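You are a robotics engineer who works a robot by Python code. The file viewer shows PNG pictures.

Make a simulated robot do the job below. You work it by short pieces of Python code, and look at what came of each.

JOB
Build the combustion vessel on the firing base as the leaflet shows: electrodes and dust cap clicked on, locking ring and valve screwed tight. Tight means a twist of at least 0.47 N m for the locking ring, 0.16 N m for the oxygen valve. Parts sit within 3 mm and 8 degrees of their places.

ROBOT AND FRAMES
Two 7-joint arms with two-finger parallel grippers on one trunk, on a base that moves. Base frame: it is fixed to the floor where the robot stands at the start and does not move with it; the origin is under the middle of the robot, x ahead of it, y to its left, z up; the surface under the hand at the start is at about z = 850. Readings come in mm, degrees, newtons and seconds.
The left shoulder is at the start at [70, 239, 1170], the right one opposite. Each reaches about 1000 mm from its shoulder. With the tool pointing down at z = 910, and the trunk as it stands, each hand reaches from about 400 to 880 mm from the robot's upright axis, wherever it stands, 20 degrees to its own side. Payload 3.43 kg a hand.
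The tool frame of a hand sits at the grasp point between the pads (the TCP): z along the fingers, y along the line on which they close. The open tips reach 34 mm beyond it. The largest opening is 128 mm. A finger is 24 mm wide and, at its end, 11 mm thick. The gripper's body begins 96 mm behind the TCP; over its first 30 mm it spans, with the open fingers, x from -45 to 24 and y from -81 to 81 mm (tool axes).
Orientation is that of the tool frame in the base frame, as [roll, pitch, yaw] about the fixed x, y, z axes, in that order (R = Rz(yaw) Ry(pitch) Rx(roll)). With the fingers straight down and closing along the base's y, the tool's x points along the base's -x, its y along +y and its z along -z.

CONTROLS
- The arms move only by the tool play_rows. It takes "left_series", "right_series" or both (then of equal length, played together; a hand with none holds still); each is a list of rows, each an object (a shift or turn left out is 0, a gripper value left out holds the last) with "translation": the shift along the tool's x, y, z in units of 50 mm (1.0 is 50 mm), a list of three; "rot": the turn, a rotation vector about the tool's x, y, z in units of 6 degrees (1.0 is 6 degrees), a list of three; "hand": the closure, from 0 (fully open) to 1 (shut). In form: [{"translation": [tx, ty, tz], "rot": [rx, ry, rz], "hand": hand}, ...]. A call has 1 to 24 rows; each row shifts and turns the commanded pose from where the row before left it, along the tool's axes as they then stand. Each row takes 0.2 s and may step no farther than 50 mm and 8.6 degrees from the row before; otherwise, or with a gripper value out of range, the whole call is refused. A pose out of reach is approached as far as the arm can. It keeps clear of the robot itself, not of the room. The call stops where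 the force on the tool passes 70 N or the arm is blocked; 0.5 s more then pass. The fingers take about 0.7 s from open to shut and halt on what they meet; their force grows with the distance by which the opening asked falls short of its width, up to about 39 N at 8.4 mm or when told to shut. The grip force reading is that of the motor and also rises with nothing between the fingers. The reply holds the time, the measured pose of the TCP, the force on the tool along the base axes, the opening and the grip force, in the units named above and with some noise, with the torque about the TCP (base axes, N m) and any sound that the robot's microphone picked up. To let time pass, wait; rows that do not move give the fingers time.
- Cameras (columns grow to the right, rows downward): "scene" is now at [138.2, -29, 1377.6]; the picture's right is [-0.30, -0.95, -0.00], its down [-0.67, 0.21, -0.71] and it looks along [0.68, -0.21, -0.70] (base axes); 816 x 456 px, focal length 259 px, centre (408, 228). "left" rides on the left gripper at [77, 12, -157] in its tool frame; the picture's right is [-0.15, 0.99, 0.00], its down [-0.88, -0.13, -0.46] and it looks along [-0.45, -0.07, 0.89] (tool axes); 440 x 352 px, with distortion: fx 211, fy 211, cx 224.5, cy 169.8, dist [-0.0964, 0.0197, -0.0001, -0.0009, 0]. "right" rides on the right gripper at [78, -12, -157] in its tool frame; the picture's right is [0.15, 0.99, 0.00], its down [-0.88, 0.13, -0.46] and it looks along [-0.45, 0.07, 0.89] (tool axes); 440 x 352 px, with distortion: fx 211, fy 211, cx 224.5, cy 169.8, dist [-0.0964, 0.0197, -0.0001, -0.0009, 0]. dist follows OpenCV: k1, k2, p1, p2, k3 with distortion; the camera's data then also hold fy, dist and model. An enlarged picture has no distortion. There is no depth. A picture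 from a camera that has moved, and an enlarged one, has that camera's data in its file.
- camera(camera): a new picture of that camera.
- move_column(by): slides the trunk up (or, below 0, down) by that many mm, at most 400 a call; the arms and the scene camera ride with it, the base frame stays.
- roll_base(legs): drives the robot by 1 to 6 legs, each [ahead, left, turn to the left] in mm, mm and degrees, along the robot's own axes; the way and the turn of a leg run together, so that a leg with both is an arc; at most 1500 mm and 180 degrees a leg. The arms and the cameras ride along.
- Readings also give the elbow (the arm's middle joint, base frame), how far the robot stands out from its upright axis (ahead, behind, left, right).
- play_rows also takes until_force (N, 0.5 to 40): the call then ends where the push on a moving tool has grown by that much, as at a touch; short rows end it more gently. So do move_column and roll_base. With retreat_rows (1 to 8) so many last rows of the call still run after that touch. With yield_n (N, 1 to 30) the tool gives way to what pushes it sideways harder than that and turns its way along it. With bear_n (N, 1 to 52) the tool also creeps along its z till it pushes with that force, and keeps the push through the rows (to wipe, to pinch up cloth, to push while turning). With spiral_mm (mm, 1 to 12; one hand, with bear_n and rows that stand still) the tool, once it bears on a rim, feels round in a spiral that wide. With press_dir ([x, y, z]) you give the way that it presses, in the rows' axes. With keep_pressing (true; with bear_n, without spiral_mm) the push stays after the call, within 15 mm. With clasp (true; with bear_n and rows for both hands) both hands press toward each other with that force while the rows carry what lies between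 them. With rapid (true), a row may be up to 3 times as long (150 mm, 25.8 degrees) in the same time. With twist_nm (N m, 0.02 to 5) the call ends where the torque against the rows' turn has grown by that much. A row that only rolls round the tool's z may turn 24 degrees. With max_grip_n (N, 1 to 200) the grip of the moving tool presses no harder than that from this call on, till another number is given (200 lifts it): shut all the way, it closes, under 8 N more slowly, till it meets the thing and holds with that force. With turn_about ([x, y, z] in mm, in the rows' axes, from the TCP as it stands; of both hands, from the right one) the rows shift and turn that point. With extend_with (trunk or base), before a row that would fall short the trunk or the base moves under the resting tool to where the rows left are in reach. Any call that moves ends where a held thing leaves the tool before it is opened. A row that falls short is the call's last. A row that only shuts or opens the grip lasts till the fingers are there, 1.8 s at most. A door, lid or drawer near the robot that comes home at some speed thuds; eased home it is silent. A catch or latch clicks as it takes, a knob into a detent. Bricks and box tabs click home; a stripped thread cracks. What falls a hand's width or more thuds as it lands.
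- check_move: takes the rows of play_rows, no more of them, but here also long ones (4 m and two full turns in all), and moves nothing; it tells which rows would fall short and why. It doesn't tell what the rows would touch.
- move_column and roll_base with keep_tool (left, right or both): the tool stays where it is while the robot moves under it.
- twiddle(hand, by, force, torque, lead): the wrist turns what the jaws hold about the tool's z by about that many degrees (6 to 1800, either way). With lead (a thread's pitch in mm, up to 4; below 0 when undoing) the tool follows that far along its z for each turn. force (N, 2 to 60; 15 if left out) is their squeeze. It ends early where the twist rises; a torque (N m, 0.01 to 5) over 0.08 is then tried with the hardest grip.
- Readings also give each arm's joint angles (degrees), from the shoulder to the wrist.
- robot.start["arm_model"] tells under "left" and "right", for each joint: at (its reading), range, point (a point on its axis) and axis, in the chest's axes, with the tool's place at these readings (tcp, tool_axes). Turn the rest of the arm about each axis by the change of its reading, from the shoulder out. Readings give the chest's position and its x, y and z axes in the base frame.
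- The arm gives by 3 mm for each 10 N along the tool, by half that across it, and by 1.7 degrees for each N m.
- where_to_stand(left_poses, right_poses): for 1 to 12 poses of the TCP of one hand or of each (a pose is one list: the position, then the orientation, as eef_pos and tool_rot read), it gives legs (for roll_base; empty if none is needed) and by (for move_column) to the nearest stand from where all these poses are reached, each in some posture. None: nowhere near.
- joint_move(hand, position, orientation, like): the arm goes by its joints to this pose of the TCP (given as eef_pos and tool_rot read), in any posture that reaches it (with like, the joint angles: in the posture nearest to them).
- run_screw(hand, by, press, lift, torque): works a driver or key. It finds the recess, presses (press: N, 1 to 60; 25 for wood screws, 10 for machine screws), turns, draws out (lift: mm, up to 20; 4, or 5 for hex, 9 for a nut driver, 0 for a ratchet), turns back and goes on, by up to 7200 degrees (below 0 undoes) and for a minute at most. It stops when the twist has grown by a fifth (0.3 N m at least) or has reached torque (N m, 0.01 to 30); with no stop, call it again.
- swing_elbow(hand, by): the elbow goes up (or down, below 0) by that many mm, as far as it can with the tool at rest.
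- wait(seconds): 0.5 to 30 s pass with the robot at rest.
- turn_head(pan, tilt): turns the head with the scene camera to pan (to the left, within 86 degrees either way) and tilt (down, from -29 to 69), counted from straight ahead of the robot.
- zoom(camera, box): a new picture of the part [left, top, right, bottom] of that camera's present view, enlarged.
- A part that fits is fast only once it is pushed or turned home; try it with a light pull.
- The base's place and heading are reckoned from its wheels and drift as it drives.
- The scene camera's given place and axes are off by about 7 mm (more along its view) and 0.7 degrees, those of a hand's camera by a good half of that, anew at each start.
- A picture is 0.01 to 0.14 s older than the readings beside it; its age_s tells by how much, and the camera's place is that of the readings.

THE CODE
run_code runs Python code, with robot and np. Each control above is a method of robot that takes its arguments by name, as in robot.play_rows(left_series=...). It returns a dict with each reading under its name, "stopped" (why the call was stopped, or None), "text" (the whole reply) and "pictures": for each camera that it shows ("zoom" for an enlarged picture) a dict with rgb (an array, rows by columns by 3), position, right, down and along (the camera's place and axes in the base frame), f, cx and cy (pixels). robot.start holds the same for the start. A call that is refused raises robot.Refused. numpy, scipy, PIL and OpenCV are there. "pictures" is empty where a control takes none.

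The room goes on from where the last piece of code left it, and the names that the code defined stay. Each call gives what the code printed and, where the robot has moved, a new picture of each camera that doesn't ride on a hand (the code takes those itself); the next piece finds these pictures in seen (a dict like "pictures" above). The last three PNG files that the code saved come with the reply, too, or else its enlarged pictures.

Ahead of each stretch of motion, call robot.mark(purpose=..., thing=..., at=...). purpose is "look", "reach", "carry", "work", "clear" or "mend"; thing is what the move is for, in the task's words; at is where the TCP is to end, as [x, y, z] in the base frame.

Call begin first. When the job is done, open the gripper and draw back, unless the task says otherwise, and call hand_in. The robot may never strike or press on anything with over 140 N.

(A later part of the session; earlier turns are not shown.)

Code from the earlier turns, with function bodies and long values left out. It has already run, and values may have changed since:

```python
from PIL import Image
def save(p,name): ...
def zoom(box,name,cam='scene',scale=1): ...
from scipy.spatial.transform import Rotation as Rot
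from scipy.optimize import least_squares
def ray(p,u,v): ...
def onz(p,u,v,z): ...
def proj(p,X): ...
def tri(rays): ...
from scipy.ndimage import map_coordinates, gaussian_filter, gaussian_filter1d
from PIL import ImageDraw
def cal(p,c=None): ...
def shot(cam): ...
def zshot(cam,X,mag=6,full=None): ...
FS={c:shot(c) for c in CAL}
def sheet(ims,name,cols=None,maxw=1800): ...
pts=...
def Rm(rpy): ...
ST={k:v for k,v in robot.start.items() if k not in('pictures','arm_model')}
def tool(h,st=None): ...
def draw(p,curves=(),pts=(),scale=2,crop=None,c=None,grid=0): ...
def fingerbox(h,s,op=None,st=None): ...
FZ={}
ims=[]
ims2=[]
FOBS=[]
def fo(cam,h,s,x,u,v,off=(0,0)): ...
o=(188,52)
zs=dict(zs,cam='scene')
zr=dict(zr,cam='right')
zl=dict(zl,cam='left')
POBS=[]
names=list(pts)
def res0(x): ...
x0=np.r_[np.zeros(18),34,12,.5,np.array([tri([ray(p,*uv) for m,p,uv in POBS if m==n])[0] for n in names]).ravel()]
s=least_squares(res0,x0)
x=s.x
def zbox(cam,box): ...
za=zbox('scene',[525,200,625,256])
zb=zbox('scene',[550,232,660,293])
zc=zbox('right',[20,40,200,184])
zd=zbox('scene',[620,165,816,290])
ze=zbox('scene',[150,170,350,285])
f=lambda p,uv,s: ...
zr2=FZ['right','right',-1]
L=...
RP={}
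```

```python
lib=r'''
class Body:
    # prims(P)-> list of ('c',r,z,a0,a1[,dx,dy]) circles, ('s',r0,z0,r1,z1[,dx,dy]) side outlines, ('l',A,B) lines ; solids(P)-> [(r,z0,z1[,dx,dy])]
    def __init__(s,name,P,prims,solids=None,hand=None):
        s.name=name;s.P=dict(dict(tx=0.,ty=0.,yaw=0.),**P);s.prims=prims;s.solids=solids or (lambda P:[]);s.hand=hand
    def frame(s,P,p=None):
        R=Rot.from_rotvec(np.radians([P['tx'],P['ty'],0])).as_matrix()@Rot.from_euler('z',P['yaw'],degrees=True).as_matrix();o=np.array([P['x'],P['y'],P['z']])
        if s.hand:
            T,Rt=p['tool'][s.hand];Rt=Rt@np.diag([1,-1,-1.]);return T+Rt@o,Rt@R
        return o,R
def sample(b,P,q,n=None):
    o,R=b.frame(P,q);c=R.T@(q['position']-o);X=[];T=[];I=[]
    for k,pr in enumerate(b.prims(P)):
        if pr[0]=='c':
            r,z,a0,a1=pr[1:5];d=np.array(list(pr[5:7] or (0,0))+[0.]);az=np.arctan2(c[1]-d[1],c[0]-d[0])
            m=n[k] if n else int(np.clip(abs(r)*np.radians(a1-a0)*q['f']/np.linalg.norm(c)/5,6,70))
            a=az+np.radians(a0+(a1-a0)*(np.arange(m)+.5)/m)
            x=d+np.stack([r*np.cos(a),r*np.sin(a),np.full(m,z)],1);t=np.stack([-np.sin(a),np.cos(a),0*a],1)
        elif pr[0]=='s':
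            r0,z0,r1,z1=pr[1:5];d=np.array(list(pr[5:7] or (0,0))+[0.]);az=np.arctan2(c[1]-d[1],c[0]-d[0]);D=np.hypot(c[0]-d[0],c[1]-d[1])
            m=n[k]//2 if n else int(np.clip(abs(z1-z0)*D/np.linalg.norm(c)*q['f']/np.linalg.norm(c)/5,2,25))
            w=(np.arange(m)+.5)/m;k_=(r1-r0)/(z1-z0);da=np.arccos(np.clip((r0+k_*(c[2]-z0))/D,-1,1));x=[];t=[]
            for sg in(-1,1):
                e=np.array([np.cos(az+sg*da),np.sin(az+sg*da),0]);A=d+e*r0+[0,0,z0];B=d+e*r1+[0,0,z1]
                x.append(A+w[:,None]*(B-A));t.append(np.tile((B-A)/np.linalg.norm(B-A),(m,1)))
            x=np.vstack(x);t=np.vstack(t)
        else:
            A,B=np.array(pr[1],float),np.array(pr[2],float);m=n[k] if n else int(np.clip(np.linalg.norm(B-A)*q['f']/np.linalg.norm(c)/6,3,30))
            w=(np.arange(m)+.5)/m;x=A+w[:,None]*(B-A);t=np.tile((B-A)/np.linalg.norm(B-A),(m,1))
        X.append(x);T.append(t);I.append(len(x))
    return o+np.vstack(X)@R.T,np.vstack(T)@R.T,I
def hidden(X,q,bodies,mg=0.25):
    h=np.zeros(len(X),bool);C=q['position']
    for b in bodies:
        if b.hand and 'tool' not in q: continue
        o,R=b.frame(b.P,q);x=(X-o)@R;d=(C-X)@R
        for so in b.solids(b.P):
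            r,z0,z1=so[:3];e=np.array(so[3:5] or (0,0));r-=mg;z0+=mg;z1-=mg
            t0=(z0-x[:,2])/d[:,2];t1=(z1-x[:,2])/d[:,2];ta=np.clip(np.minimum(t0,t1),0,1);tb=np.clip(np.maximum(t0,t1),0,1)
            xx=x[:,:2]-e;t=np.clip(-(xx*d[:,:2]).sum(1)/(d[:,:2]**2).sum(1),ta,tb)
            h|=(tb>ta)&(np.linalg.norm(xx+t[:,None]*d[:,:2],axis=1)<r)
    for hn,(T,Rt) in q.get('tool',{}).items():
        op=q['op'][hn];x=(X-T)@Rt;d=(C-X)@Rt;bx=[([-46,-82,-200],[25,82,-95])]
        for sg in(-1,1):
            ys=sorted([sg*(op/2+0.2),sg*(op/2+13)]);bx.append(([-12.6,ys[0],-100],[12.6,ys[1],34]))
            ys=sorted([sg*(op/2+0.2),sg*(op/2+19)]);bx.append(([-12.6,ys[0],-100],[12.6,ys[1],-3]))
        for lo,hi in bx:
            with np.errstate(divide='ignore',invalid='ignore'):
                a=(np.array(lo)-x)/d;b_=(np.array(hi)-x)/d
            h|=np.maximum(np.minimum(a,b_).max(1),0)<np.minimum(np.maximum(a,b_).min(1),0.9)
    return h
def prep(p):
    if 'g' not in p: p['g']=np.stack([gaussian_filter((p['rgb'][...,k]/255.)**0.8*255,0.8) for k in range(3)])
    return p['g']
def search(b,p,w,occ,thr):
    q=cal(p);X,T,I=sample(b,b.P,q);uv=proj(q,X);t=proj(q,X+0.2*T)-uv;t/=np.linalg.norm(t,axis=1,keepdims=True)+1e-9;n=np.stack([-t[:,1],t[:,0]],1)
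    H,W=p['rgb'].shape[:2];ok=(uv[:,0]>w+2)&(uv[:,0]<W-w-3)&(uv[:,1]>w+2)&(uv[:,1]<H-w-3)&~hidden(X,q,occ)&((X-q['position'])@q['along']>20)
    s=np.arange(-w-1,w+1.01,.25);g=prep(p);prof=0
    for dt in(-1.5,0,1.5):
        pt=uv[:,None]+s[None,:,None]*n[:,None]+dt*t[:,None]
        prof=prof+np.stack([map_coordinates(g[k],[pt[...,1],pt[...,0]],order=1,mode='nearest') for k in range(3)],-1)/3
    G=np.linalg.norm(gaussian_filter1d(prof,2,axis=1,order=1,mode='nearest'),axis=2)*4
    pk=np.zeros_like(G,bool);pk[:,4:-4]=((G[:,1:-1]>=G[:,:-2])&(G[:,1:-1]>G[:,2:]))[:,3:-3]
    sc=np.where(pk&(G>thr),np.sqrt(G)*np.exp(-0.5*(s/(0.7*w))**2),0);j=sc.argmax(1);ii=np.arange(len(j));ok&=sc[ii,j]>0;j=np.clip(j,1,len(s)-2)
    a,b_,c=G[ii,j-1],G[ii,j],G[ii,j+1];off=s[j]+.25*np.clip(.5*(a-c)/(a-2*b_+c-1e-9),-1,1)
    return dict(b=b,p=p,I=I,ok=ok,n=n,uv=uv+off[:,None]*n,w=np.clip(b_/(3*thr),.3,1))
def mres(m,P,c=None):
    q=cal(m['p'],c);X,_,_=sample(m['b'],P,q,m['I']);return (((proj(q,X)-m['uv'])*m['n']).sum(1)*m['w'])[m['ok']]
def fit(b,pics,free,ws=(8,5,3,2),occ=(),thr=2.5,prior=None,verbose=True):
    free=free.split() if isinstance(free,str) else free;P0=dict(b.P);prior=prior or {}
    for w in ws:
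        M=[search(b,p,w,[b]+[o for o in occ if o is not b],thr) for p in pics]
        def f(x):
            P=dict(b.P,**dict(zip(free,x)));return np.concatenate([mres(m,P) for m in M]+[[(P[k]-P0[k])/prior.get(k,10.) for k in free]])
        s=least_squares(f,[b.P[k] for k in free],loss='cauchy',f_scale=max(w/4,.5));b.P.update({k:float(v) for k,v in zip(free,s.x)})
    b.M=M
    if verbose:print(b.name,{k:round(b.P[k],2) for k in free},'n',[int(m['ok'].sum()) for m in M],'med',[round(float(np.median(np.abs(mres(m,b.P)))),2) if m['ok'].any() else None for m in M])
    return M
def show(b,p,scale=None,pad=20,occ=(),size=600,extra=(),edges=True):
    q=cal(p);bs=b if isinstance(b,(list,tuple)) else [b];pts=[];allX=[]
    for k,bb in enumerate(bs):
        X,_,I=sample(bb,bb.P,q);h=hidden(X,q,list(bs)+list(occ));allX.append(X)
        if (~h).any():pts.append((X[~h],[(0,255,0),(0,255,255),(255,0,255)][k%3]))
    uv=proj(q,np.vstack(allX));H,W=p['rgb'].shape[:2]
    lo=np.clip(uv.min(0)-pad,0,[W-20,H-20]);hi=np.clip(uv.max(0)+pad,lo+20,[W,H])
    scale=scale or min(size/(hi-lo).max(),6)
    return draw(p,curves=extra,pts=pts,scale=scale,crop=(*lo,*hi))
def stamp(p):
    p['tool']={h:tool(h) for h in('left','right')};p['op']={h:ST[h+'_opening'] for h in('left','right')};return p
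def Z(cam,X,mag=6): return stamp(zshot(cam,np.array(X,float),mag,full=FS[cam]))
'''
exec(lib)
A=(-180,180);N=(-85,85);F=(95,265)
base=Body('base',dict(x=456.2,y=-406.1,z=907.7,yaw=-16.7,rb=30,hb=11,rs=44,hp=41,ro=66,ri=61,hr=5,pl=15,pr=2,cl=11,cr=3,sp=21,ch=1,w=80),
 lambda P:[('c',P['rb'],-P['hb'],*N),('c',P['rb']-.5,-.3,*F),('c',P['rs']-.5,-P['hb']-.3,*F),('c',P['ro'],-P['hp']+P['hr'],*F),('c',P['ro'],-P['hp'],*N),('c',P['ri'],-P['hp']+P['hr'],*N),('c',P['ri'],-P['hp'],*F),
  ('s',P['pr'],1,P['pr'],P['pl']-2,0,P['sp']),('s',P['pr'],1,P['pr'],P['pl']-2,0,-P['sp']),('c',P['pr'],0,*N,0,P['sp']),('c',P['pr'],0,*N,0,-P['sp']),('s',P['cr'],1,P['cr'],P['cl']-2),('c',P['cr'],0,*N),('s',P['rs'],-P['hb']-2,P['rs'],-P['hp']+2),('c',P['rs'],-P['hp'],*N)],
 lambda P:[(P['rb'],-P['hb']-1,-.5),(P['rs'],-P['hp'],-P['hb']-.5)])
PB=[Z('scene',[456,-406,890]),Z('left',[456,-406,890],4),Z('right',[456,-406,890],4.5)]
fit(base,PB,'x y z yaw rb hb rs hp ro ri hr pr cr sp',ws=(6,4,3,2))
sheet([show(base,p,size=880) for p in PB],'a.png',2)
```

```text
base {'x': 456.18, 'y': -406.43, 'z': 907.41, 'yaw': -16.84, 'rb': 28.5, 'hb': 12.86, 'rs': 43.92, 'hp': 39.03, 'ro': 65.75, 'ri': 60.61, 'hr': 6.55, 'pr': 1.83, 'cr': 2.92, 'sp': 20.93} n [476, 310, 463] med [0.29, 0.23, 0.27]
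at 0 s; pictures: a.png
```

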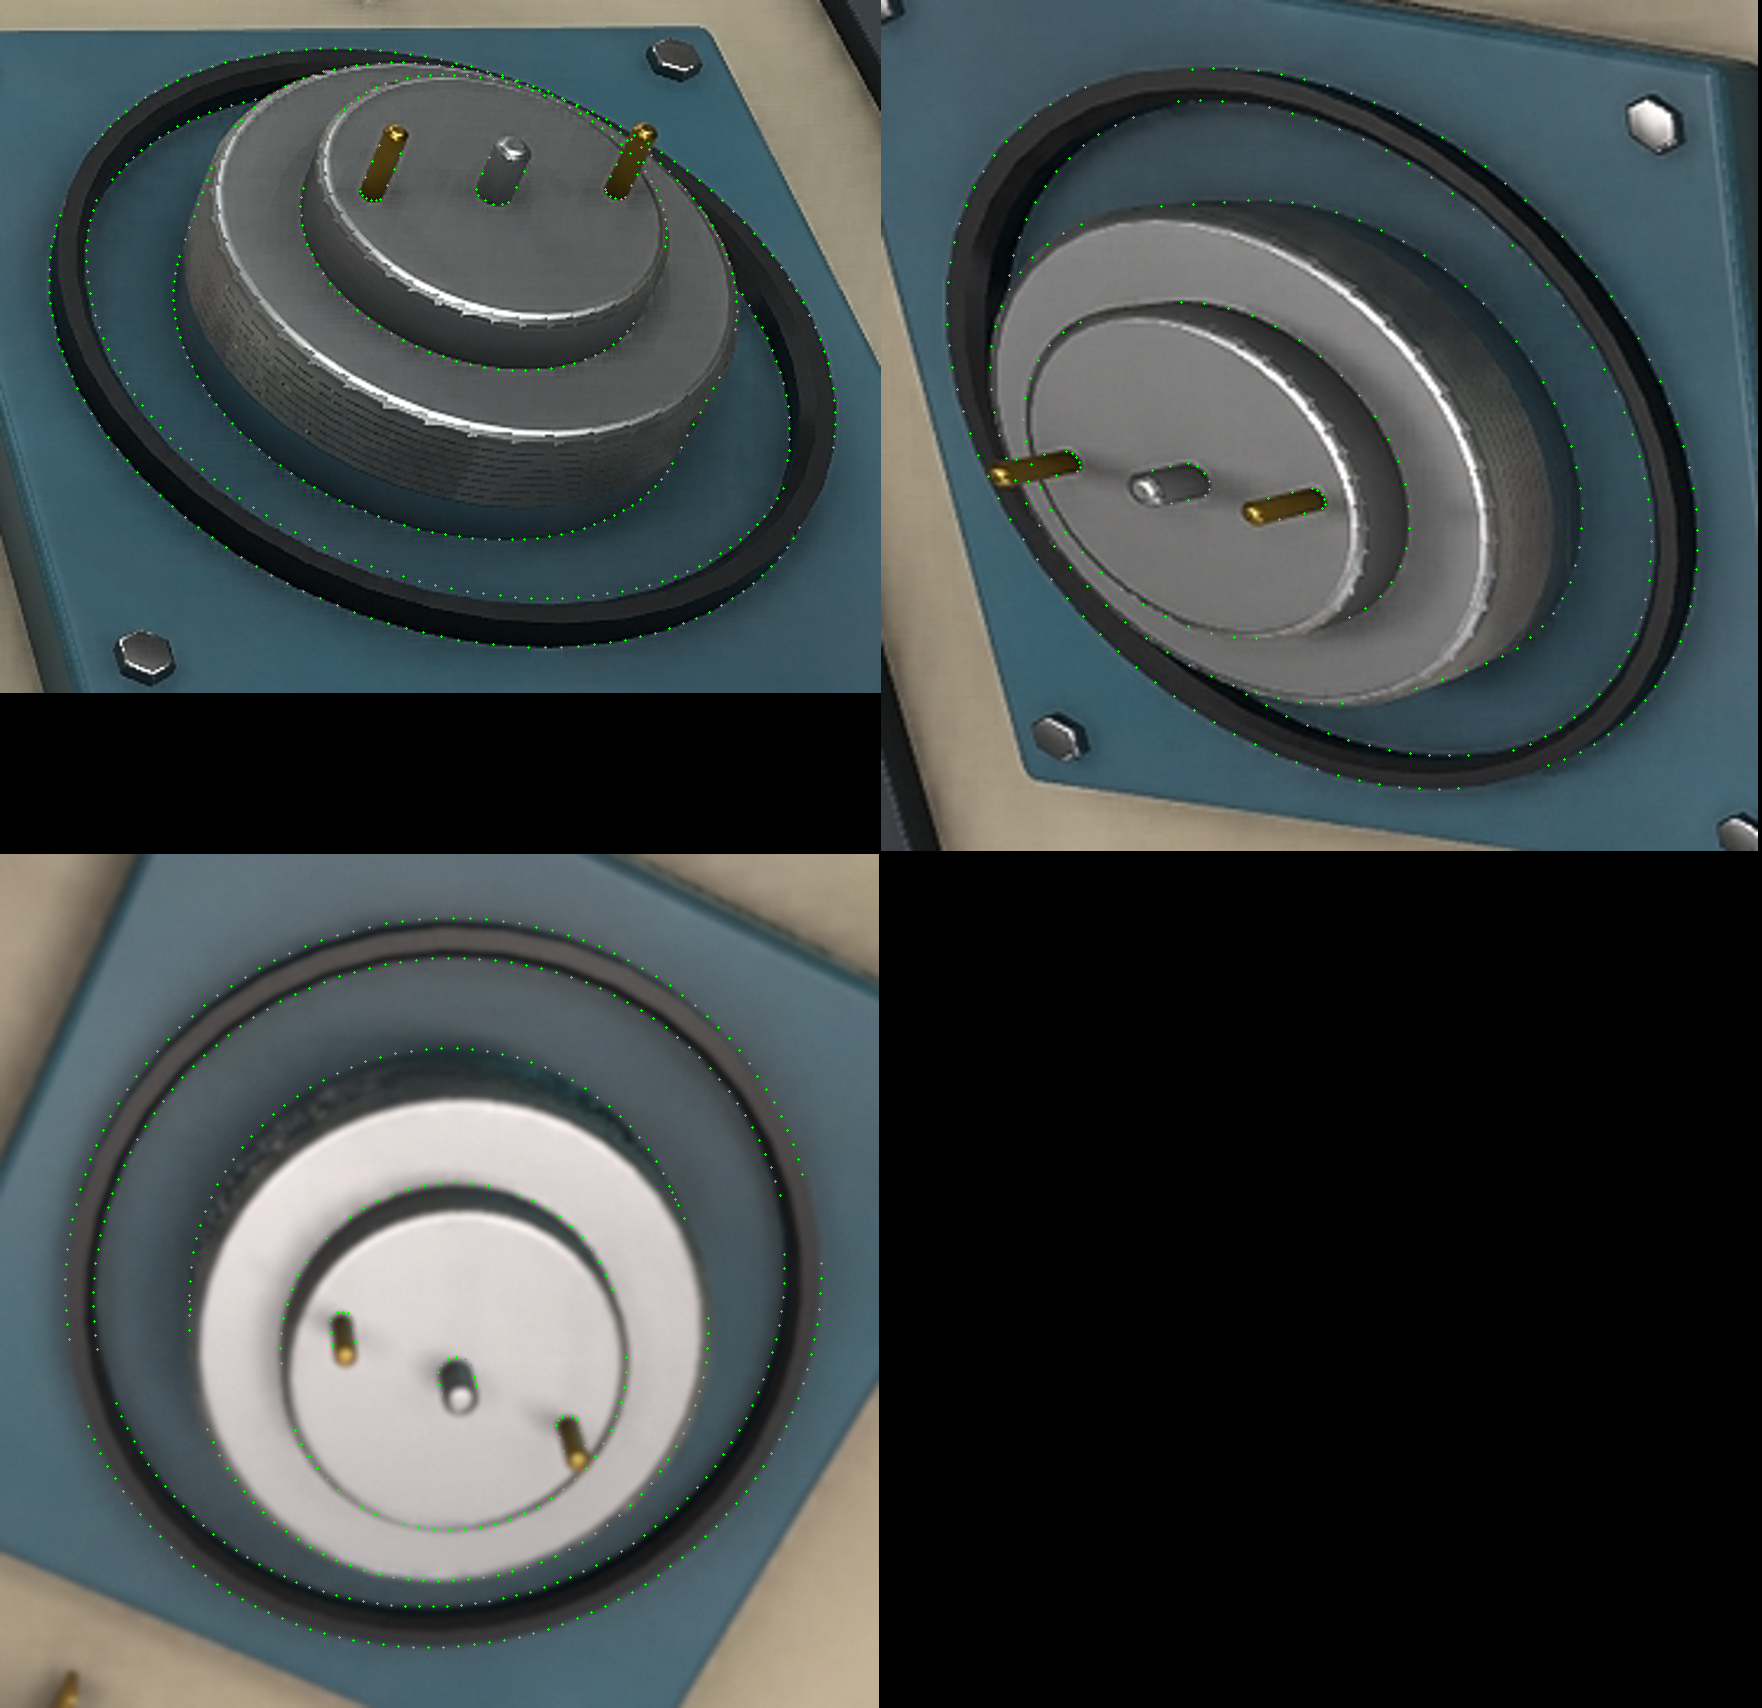

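```python
def tube(P,inner=True):
    L=[('c',P['r'],P['h'],*A),('c',P['r'],0,*N),('s',P['r'],0,P['r'],P['h'])]
    if inner:L.append(('c',P['ri'],P['h'],*A))
    return L
sol=lambda P:[(P['r'],0,P['h'])]
B={}
def mk(n,xy,P,prims,solids=sol,z=858.):B[n]=Body(n,dict(dict(x=xy[0],y=xy[1],z=z),**P),prims,solids)
mk('seal',RP['ring'],dict(r=33.5,ri=29.5,h=3.),lambda P:[('c',P['r'],P['h'],*F),('c',P['r'],0,*N),('c',P['ri'],P['h'],*N),('c',P['ri'],0,*F)],lambda P:[])
mk('post',RP['posttop'],dict(r=7,h=19,r2=3,h2=24),lambda P:[('c',P['r']-.3,P['h']-.3,*F),('c',P['r'],0,*N),('s',P['r'],0,P['r'],P['h']-1),('s',P['r2'],P['h'],P['r2'],P['h2']-1),('c',P['r2'],P['h'],*N),('c',P['r2']-.5,P['h2']-.5,*F)],lambda P:[(P['r'],0,P['h']-.5),(P['r2'],0,P['h2']-1)])
mk('holder',RP['holder'],dict(r=14.5,h=11,ri=12.5,rh=3.3,hf=5),lambda P:tube(P)+[('c',P['rh'],P['hf'],*A)],lambda P:[(P['r'],0,P['hf'])])
mk('cruc',RP['cruc'],dict(r=13.5,ri=11,r0=10,h=17.),lambda P:[('c',P['r'],P['h'],*A),('c',P['ri'],P['h'],*A),('c',P['r0'],0,*N),('s',P['r0'],0,P['r'],P['h'])],lambda P:[(P['r0'],0,P['h']),(P['r']-.3,P['h']-1,P['h'])])
mk('pellet',RP['pellet'],dict(r=6.5,h=9),lambda P:tube(P,False))
mk('ins1',(493.15,-644.4),dict(r=6.5,h=8.5,ri=3.2),tube)
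mk('ins2',RP['ins2'],dict(r=6.5,h=8.5,ri=3.2),tube)
mk('sl1',RP['sleeve1'],dict(r=6,h=10,ri=3.2),tube)
mk('sl2',RP['sleeve2'],dict(r=6,h=10,ri=3.2),tube)
elp=lambda P:[('s',P['r'],1,P['r'],P['h']-1),('c',P['r']-.2,P['h']-.2,*F),('s',P['r2'],P['h']+1,P['r2'],P['h2']-1.5),('c',P['r2']-.4,P['h2']-.6,*F),('c',P['r'],0,*N)]
els=lambda P:[(P['r'],0,P['h']-.3),(P['r2'],0,P['h2']-1.5)]
mk('el1',RP['el1sh'],dict(r=4.5,h=46.5,r2=2,h2=68),elp,els)
mk('el2',RP['el2tip'],dict(r=4.5,h=46.5,r2=2,h2=68),elp,els)
mk('valve',RP['valvetip'],dict(r=14,h=17,r2=3,h2=27),lambda P:[('c',P['r']-.4,P['h']-.5,*F),('c',P['r'],0,*N),('s',P['r'],0,P['r'],P['h']-1.5),('s',P['r2'],P['h'],P['r2'],P['h2']-1),('c',P['r2'],P['h'],*N),('c',P['r2']-.5,P['h2']-.5,*F)],lambda P:[(P['r'],0,P['h']-1.5),(P['r2'],0,P['h2']-1)])
mk('cap',RP['cap'],dict(r=8,h=14),lambda P:[('c',P['r']-.3,P['h']-.5,*F),('s',P['r'],0,P['r'],P['h']-1),('c',P['r'],0,*N)],lambda P:[(P['r'],0,P['h']-1)])
e=(RP['eyeL']+RP['eyeR'])/2
def wirep(P):
    L=[]
    for s in(-1,1):L+=[('c',P['r'],P['h'],*F,0,s*P['sp']),('c',P['r'],0,*N,0,s*P['sp']),('s',P['r'],0,P['r'],P['h'],0,s*P['sp'])]
    return L
mk('wire',e,dict(r=5.5,h=4,sp=21,yaw=-16.8),wirep,lambda P:[(P['r'],0,P['h'],0,s*P['sp']) for s in(-1,1)],z=872.7)
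PS=[Z('scene',[400,-610,860]),Z('scene',[520,-660,860])]
PR=[Z('right',[400,-650,860]),Z('right',[480,-660,860]),Z('right',[450,-570,860]),Z('right',[550,-610,860])]
PL=[Z('left',[430,-560,860]),Z('left',[530,-610,860])]
P0=PS+PR+PL
def best(b,pics):
    out={}
    for p in pics:
        uv=proj(cal(p),b.frame(b.P,p)[0]+[0,0,b.P.get('h',0)/2]);H,W=p['rgb'].shape[:2];m=min(uv[0],W-uv[0],uv[1],H-uv[1])
        if m>5 and m>out.get(p['cam'],(0,))[0]:out[p['cam']]=(m,p)
    return [v[1] for v in out.values()]
ims=[]
for n,b in B.items():
    ps=best(b,P0);fr=[k for k in b.P if k not in('tx','ty','yaw','z')]+(['yaw','z'] if n=='wire' else [])
    fit(b,ps,fr,ws=(4,3,2),occ=B.values(),prior={k:1.5 for k in fr})
    ims+=[show(b,p,size=290,pad=10,occ=B.values()) for p in ps]
sheet(ims,'a.png',6)
```

```text
seal {'x': 388.06, 'y': -637.77, 'r': 33.71, 'ri': 30.58, 'h': 4.4} n [139, 162] med [0.47, 0.94]
post {'x': 351.17, 'y': -689.65, 'r': 7.01, 'h': 17.74, 'r2': 3.53, 'h2': 21.78} n [30, 28] med [0.41, 0.73]
holder {'x': 495.49, 'y': -689.26, 'r': 12.74, 'h': 10.86, 'ri': 12.77, 'rh': 2.01, 'hf': 3.48} n [77, 58] med [0.44, 0.62]
cruc {'x': 407.97, 'y': -543.17, 'r': 12.47, 'ri': 9.87, 'r0': 8.23, 'h': 17.35} n [75, 75, 48] med [0.19, 1.09, 0.2]
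pellet {'x': 465.94, 'y': -657.17, 'r': 5.93, 'h': 9.2} n [18, 26] med [0.94, 0.26]
ins1 {'x': 494.63, 'y': -646.03, 'r': 6.44, 'h': 7.96, 'ri': 2.02} n [30, 0] med [0.1, None]
ins2 {'x': 552.2, 'y': -625.32, 'r': 6.43, 'h': 8.08, 'ri': 2.18} n [30, 10, 27] med [0.18, 1.93, 0.46]
sl1 {'x': 426.77, 'y': -581.38, 'r': 5.81, 'h': 10.13, 'ri': 3.3} n [32, 32, 12] med [0.21, 1.43, 0.21]
sl2 {'x': 553.95, 'y': -585.63, 'r': 5.88, 'h': 10.9, 'ri': 3.24} n [29, 29, 22] med [0.55, 0.37, 0.16]
el1 {'x': 442.49, 'y': -652.58, 'r': 3.78, 'h': 46.82, 'r2': 1.48, 'h2': 68.17} n [40, 36] med [0.35, 0.65]
el2 {'x': 427.82, 'y': -701.34, 'r': 4.44, 'h': 46.22, 'r2': 1.94, 'h2': 67.48} n [50, 17] med [0.12, 0.76]
valve {'x': 493.21, 'y': -592.54, 'r': 12.73, 'h': 18.14, 'r2': 2.83, 'h2': 25.77} n [44, 49, 42] med [0.5, 0.6, 0.59]
cap {'x': 580.6, 'y': -638.51, 'r': 7.8, 'h': 14.65} n [15, 12, 13] med [0.39, 1.03, 0.64]
wire {'x': 463.7, 'y': -581.42, 'r': 5.4, 'h': 4.05, 'sp': 20.85, 'yaw': -17.1, 'z': 872.44} n [32, 23, 16] med [0.16, 1.78, 0.08]
at 0 s; pictures: a.png
```

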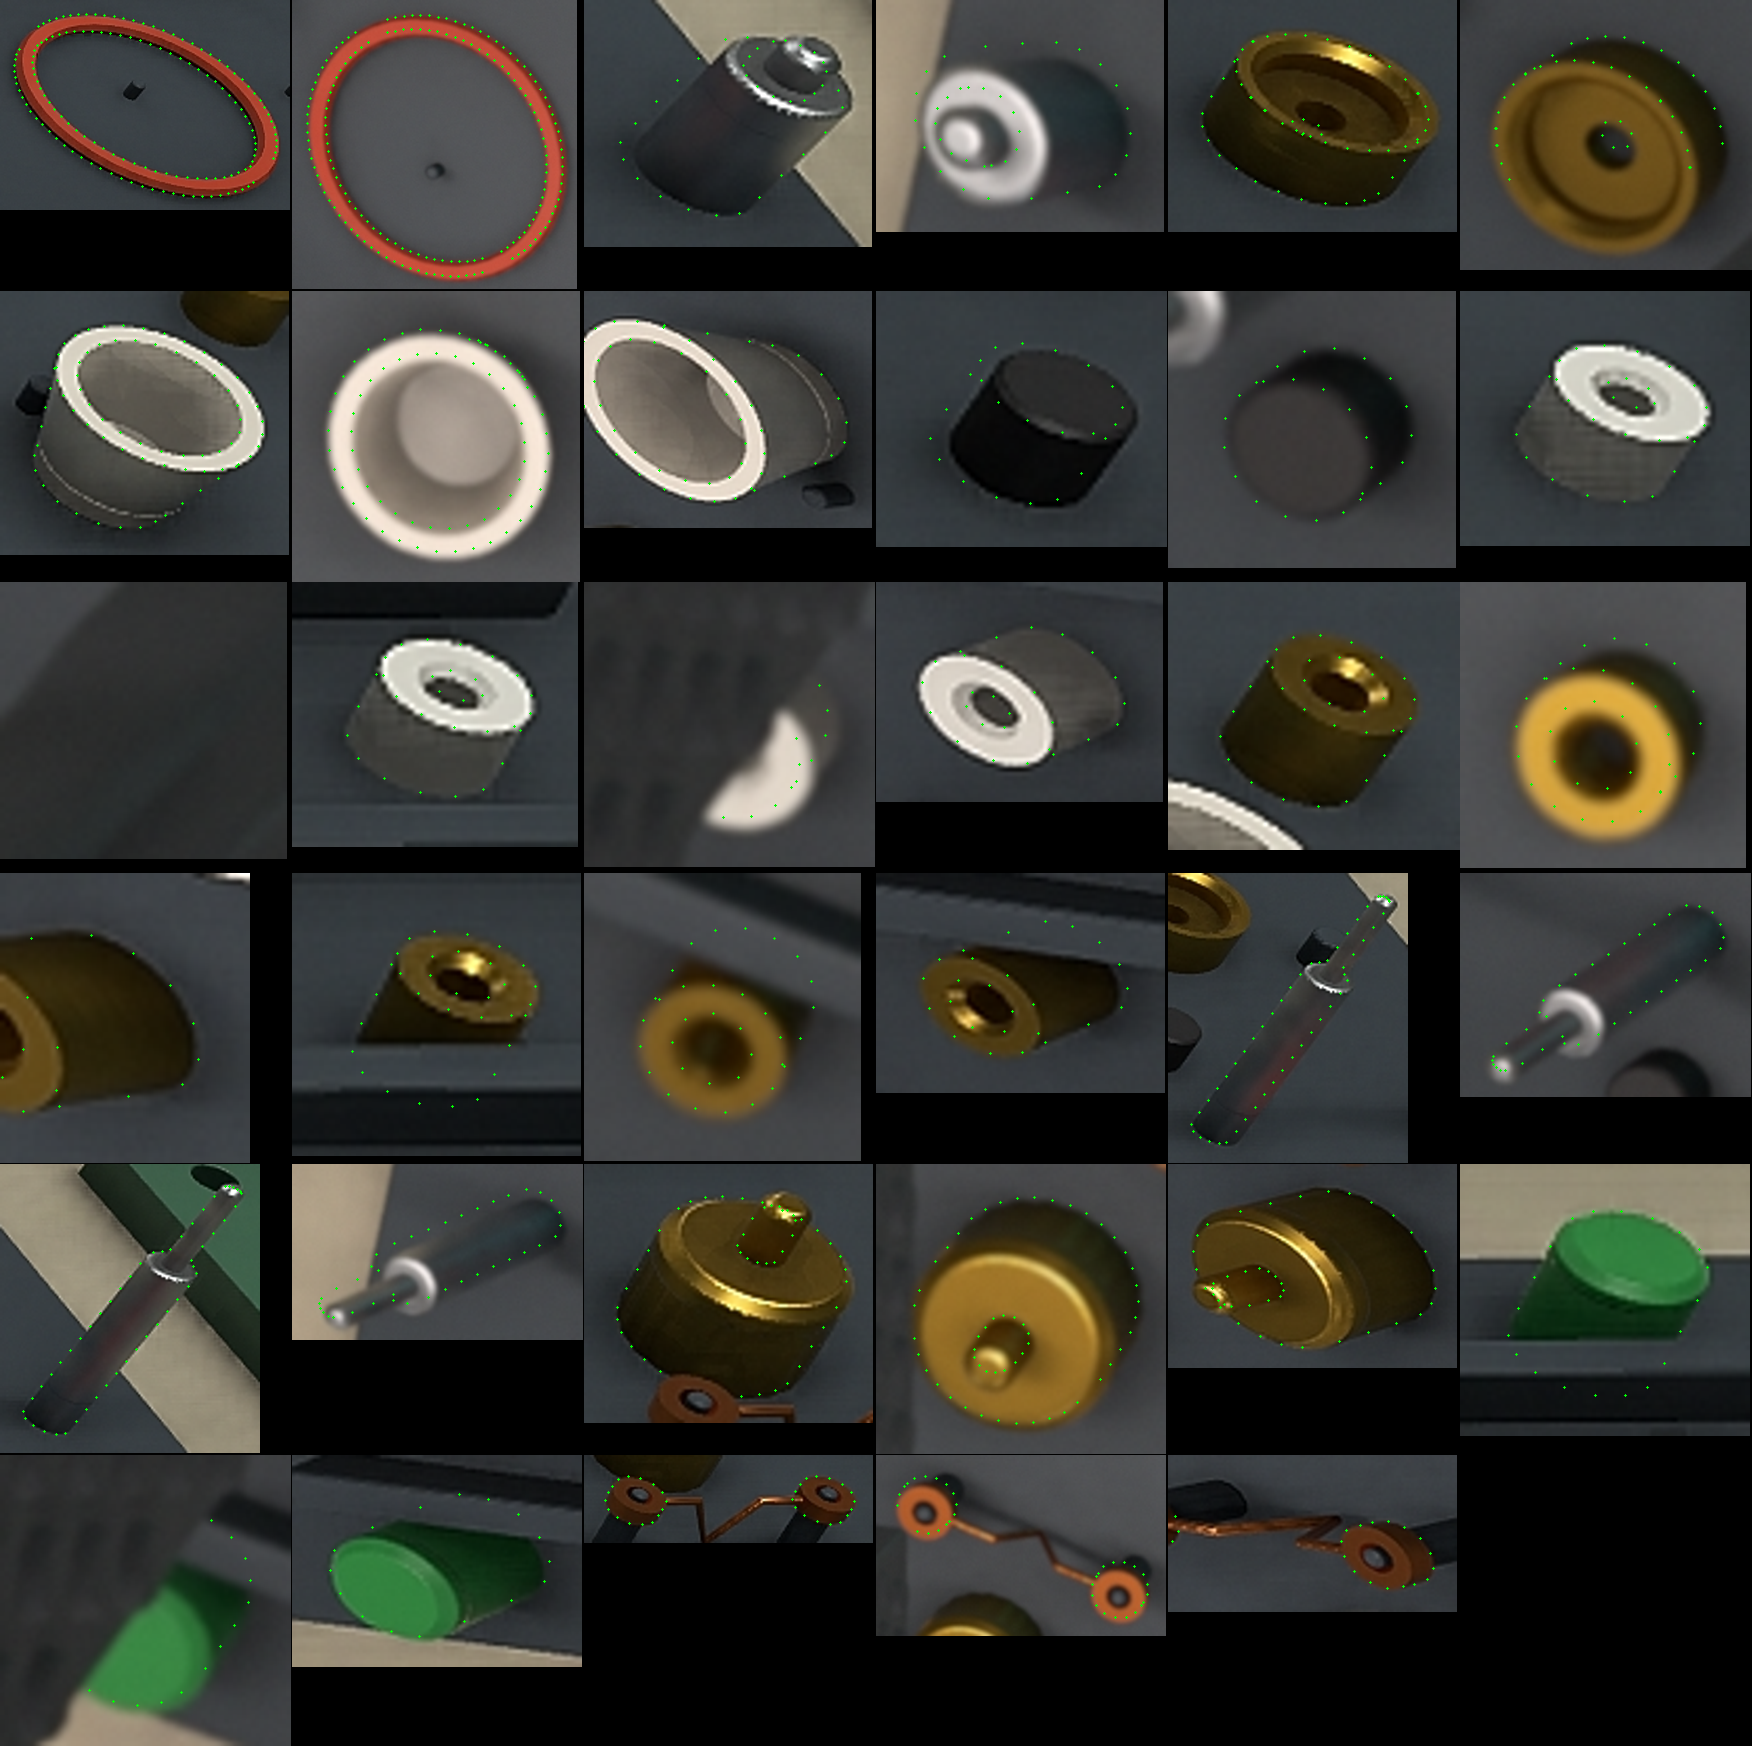

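```python
zsl=Z('left',[670,345,920],4); zss=Z('scene',[670,345,920],5)
print('stud',tri([f(ze,(152,340),1.6),f(zsl,(1637/2,931/2),2)]), 'neck',tri([f(ze,(170,362),1.6),f(zsl,(777,449*2/2),2)]))
X,_=tri([f(ze,(152,340),1.6),f(zsl,(818,466),2)])
shp=lambda P:[('c',P['rf'],0,*N),('c',P['rf'],P['hf'],*A),('c',P['r'],P['hf'],*N),('s',P['r'],P['hf'],P['r'],P['h']-3),('c',P['r']-1,P['h']-1,*F),('c',P['rn'],P['h'],*N),('s',P['rn'],P['h'],P['rn'],P['hn']-1),('c',P['rn']-.3,P['hn']-.3,*F),('s',P['rt'],P['hn'],P['rt'],P['ht']-1),('c',P['rt']-.4,P['ht']-.4,*F)]
shs=lambda P:[(P['rf'],0,P['hf']),(P['r'],0,P['h']-2),(P['rn'],0,P['hn']-.5),(P['rt'],0,P['ht']-1)]
mk('shell',X,dict(rf=40,hf=6,r=34,h=X[2]-851-28,rn=15,hn=X[2]-851-11,rt=4,ht=X[2]-851),shp,shs,z=851)
fit(B['shell'],[zss,zsl],'x y z rf hf r h rn hn rt ht',ws=(10,6,4,3,2))
zt=Z('scene',[700,160,920],4.2)
c0=onz(cal(ze),860/1.6,470/1.6,851);print(c0)
o,d=ray(cal(ze),686/1.6,140/1.6);t=((c0-o)[:2]@d[:2])/(d[:2]@d[:2]);print(o+t*d)
mk('shield',c0,dict(r=59.5,ri=56.5,h=(o+t*d)[2]-851),lambda P:[('c',P['r'],P['h'],*F),('c',P['ri'],P['h'],*N),('c',P['r'],0,*N),('c',P['ri'],0,*F),('s',P['r'],0,P['r'],P['h'])],lambda P:[],z=851)
fit(B['shield'],[zt],'x y r ri h',ws=(10,6,4,3,2),thr=1.2)
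mk('lock',RP['lock'],dict(r=54,rt=53,ri=35.5,h=28),lambda P:[('c',P['ri'],P['h'],*N),('c',P['rt'],P['h'],*F),('c',P['r'],0,*N),('s',P['r'],0,P['r'],P['h']-4)],lambda P:[],z=852)
zk=[Z('scene',[368,-867,865]),Z('right',[368,-867,865],4)]
fit(B['lock'],zk,'x y z r rt ri h',ws=(10,6,4,3,2))
sheet([show(B['shell'],zss),show(B['shell'],zsl),show(B['shield'],zt),show(B['lock'],zk[0]),show(B['lock'],zk[1])],'a.png',3)
for n,uv in dict(h1=(700,155),h2=(828,108),c1=(642,134),c2=(725,191),c3=(885,133),knob=(787,90)).items():print(n,onz(cal(za),(uv[0]+.5)/1.6-.5,(uv[1]+.5)/1.6-.5,861 if n!='knob' else 873))
for uv in[(133,118),(497,122),(200,233),(577,235)]:print('rib',onz(cal(za),(uv[0]+.5)/1.6-.5,(uv[1]+.5)/1.6-.5,866))
for uv in[(126,153),(489,153),(191,270),(568,269)]:print('ribfoot',onz(cal(za),(uv[0]+.5)/1.6-.5,(uv[1]+.5)/1.6-.5,858))
for uv in[(203,273),(435,272),(665,269),(894,267),(322,470)]:print('peg',onz(cal(zb),(uv[0]+.5)/1.6-.5,(uv[1]+.5)/1.6-.5,858))
print('peg',onz(cal(za),1012/1.6,338/1.6,858))
for uv in[(436,96),(580,96),(590,96),(730,96)]:
    o,d=ray(cal(FS['scene']),*uv);print(o,d)
```

```text
stud (array([672.95, 334.27, 989.  ]), [0.42460528969983935, 0.42460528969968875]) neck (array([674.28, 335.24, 977.32]), [0.1298592085811196, 0.12985920858113842])
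shell {'x': 674.62, 'y': 335.92, 'z': 849.58, 'rf': 42.08, 'hf': 7.76, 'r': 35.95, 'h': 107.31, 'rn': 14.89, 'hn': 128.05, 'rt': 2.71, 'ht': 139.77} n [226, 152] med [0.23, 0.55]
[684.72 153.37 851.  ]
[ 683.94  155.7  1024.22]
shield {'x': 689.47, 'y': 154.18, 'r': 59.68, 'ri': 55.59, 'h': 169.53} n [240] med [0.18]
lock {'x': 368.88, 'y': -867.74, 'z': 851.03, 'r': 51.65, 'rt': 50.27, 'ri': 36.49, 'h': 29.37} n [136, 61] med [0.21, 0.94]
h1 [ 546.32 -693.71  861.  ]
h2 [ 551.01 -735.06  861.  ]
c1 [ 556.39 -686.41  861.  ]
c2 [ 534.43 -689.74  861.  ]
c3 [ 539.8  -740.74  861.  ]
knob [ 549.27 -714.27  873.  ]
rib [ 592.08 -571.53  866.  ]
rib [ 565.77 -651.01  866.  ]
rib [ 554.06 -560.61  866.  ]
rib [ 528.41 -640.47  866.  ]
ribfoot [ 589.12 -570.66  858.  ]
ribfoot [ 563.94 -651.28  858.  ]
ribfoot [ 550.86 -559.18  858.  ]
ribfoot [ 525.92 -640.09  858.  ]
peg [ 421.49 -543.48  858.  ]
peg [ 406.72 -591.57  858.  ]
peg [ 392.5  -639.76  858.  ]
peg [ 378.09 -687.61  858.  ]
peg [ 371.62 -529.26  858.  ]
peg [ 478.45 -717.07  858.  ]
[ 139.25  -25.65 1369.24] [ 0.88 -0.38 -0.3 ]
[ 139.25  -25.65 1369.24] [ 0.63 -0.73 -0.26]
[ 139.25  -25.65 1369.24] [ 0.61 -0.75 -0.25]
[ 139.25  -25.65 1369.24] [ 0.39 -0.9  -0.2 ]
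at 0 s; pictures: a.png
```

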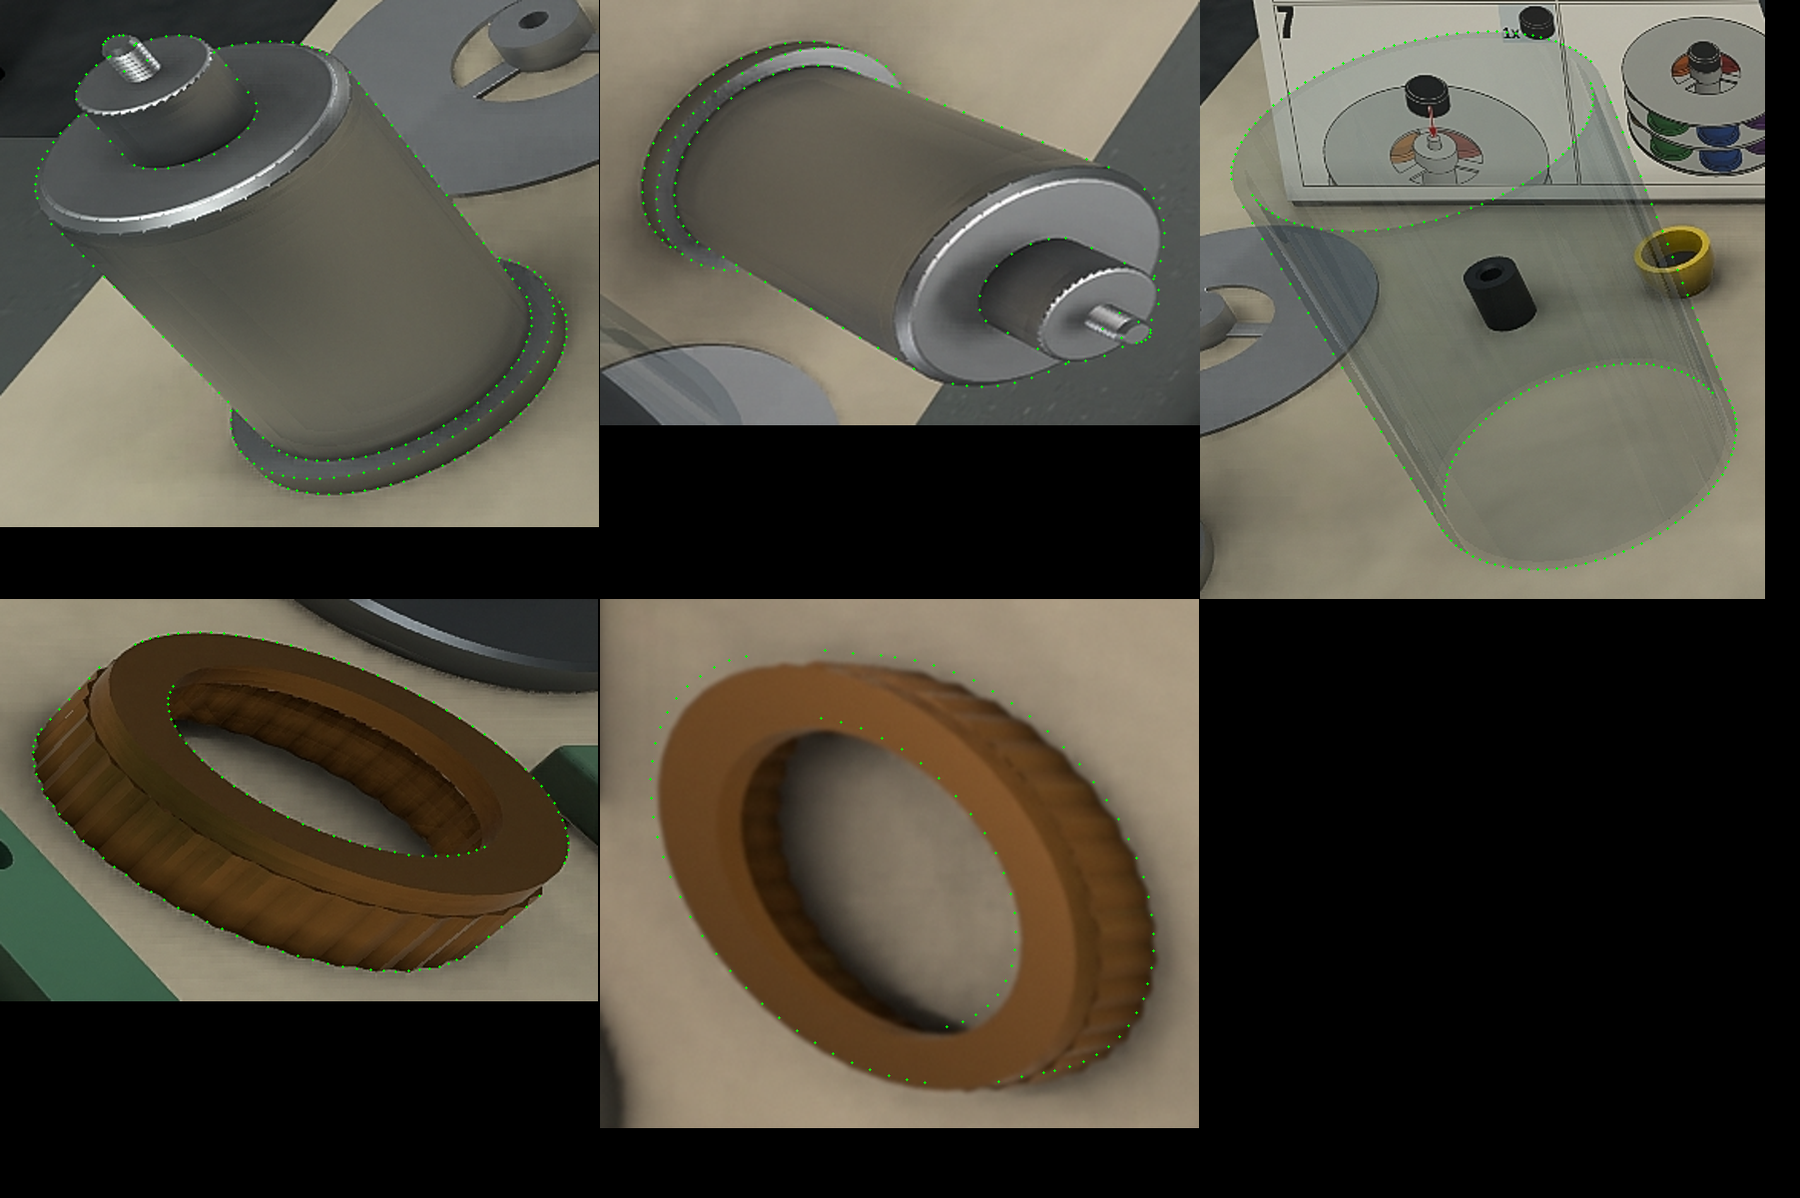

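```python
Y0=-16.85; EA=np.array([np.cos(np.radians(Y0)),np.sin(np.radians(Y0)),0]); EL=np.array([-EA[1],EA[0],0]); C0=np.array([456.2,-406.4,0])
tf=lambda X:np.array([(np.array(X)[:2]-C0[:2])@EA[:2],(np.array(X)[:2]-C0[:2])@EL[:2]])
for n,b in B.items():print(n,tf([b.P['x'],b.P['y']]))
for X in[(589.12,-570.66),(563.94,-651.28),(592.08,-571.53),(550.86,-559.18),(525.92,-640.09),(554.06,-560.61),(549,-714.3)]:print('rib',tf(X))
q=cal(FS['scene'])
for (ub,vb),(ut,vt) in[((436,201),(437,97)),((566,199),(580,96)),((572,199),(588,96)),((232,202),(219,98))]:
    Bm=onz(q,ub,vb,851);o,d=ray(q,ut,vt);t=((Bm-o)@EL)/(d@EL);T=o+t*d;print('leaflet',tf(Bm),tf(T),T[2])
AM=robot.start['arm_model']
def fk(h,qd,st=None):
    st=st or ST;m=AM[h];R=np.eye(3);t=np.zeros(3);pts=[]
    for i in range(7):
        a=np.array(m['axis'][i]);p=np.array(m['point'][i]);pts.append(R@p+t)
        Ri=Rot.from_rotvec(a/np.linalg.norm(a)*np.radians(qd[i]-m['at'][i])).as_matrix()
        t=R@(p-Ri@p)+t;R=R@Ri
    Cx=np.array(st['chest axes']).T;Cp=np.array(st['chest position'])
    return Cp+Cx@(R@np.array(m['tcp'])+t),Cx@R@np.array(m['tool_axes']).T,[Cp+Cx@p for p in pts]
def ik(h,P,R,q0,st=None):
    rg=np.array(AM[h]['range'])
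    def f(x):
        p,r,_=fk(h,x,st);return np.r_[p-P,Rot.from_matrix(r@R.T).as_rotvec()*300,(x-q0)*0.005]
    s=least_squares(f,np.clip(q0,rg[:,0]+1,rg[:,1]-1),bounds=(rg[:,0],rg[:,1]));return s.x,np.linalg.norm(s.fun[:6])
D=lambda yaw:Rm([180,0,yaw])
qr=np.array(ST['right_joint angles']);ql=np.array(ST['left_joint angles'])
for n,P,yw in[('seal',[388,-638,892],73),('base',[456,-406,940],73),('basehi',[456,-406,1100],73),('baffle',[549,-714,896],96),('cap',[580,-638,896],163),('lock',[369,-868,905],100)]:
    print(n,*ik('right',np.array(P),D(yw),qr))
for n,P,yw in[('shell',[674,336,950],180),('base',[456,-406,1000],150),('basehi',[456,-406,1110],150),('basehi2',[456,-406,1240],150)]:
    print(n,*ik('left',np.array(P),D(yw),ql))
print(robot.where_to_stand(left_poses=[[674,336,950,180,0,180],[456,-406,1000,180,0,150],[456,-406,1110,180,0,150]])['text'])
ims=[]
for h in('left','right'):
    P,R=tool(h);z=Z('scene',P+R@[0,0,-96],3.2)
    ims.append(draw(z,[P+np.array([[24,-81,-96],[24,81,-96],[-45,81,-96],[-45,-81,-96],[24,-81,-96]])@R.T,fingerbox(h,1),fingerbox(h,-1)],scale=1.8))
sheet(ims,'a.png',1)
```

```text
seal [   1.85 -241.19]
post [ -18.41 -301.53]
holder [ 119.6  -259.33]
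cruc [  -6.52 -144.88]
pellet [  82.01 -237.18]
ins1 [ 106.25 -218.2 ]
ins2 [ 155.34 -181.69]
sl1 [  22.56 -175.99]
sl2 [ 145.5 -143.2]
el1 [  58.24 -239.58]
el2 [  58.33 -290.51]
valve [  89.38 -167.42]
cap [ 186.34 -186.09]
wire [  57.91 -165.33]
shell [ -6.13 773.77]
shield [ 60.76 604.13]
lock [  50.15 -466.85]
rib [ 174.83 -118.68]
rib [ 174.1  -203.14]
rib [ 177.91 -118.65]
rib [ 134.88 -118.78]
rib [ 134.47 -203.45]
rib [ 138.36 -119.22]
rib [ 178.07 -267.78]
leaflet [237.87 173.44] [426.06 173.44] 1103.2241533417337
leaflet [ 244.73 -248.89] [ 403.37 -248.89] 1112.8319845111291
leaflet [ 244.57 -268.39] [ 396.71 -268.39] 1114.9040631189844
leaflet [238.18 822.48] [411.15 822.48] 1105.7210949503633
seal [ 138.35  100.63 -136.67  107.35  -97.22   93.49  -63.06] 0.000605651602991369
base [ 124.24   71.06 -130.27  124.96  -85.52   77.9   -23.38] 0.0010837263084870542
basehi [ 145.51   66.8  -130.62  119.1   -67.4    91.3   -27.9 ] 0.0007875863653969658
baffle [ 114.2    70.47 -134.2    67.35  -74.01   73.85 -104.49] 0.0004873976952221055
cap [ 111.76   67.33 -129.76   75.4   -76.63   73.5  -159.77] 0.0006161373440005058
lock [ 133.65   91.22 -137.35   60.04  -88.89   86.38 -130.85] 0.0005571635404645726
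shell [  85.92   45.49  -80.76   85.17  -93.4    96.06 -140.73] 0.00039123104176780056
base [  99.2   -23.    -90.     71.49  -81.81   79.16 -115.46] 86.90058141603454
basehi [ 114.28  -23.    -89.99   67.37  -66.64   79.53 -119.57] 88.26444043738805
basehi2 [ 128.7   -23.    -89.99   58.57  -52.48   83.82 -126.58] 97.21841704611266
legs: [[75.0, -150.0, 0.0]]
by: 0.0
at 0 s; pictures: scene, a.png
```

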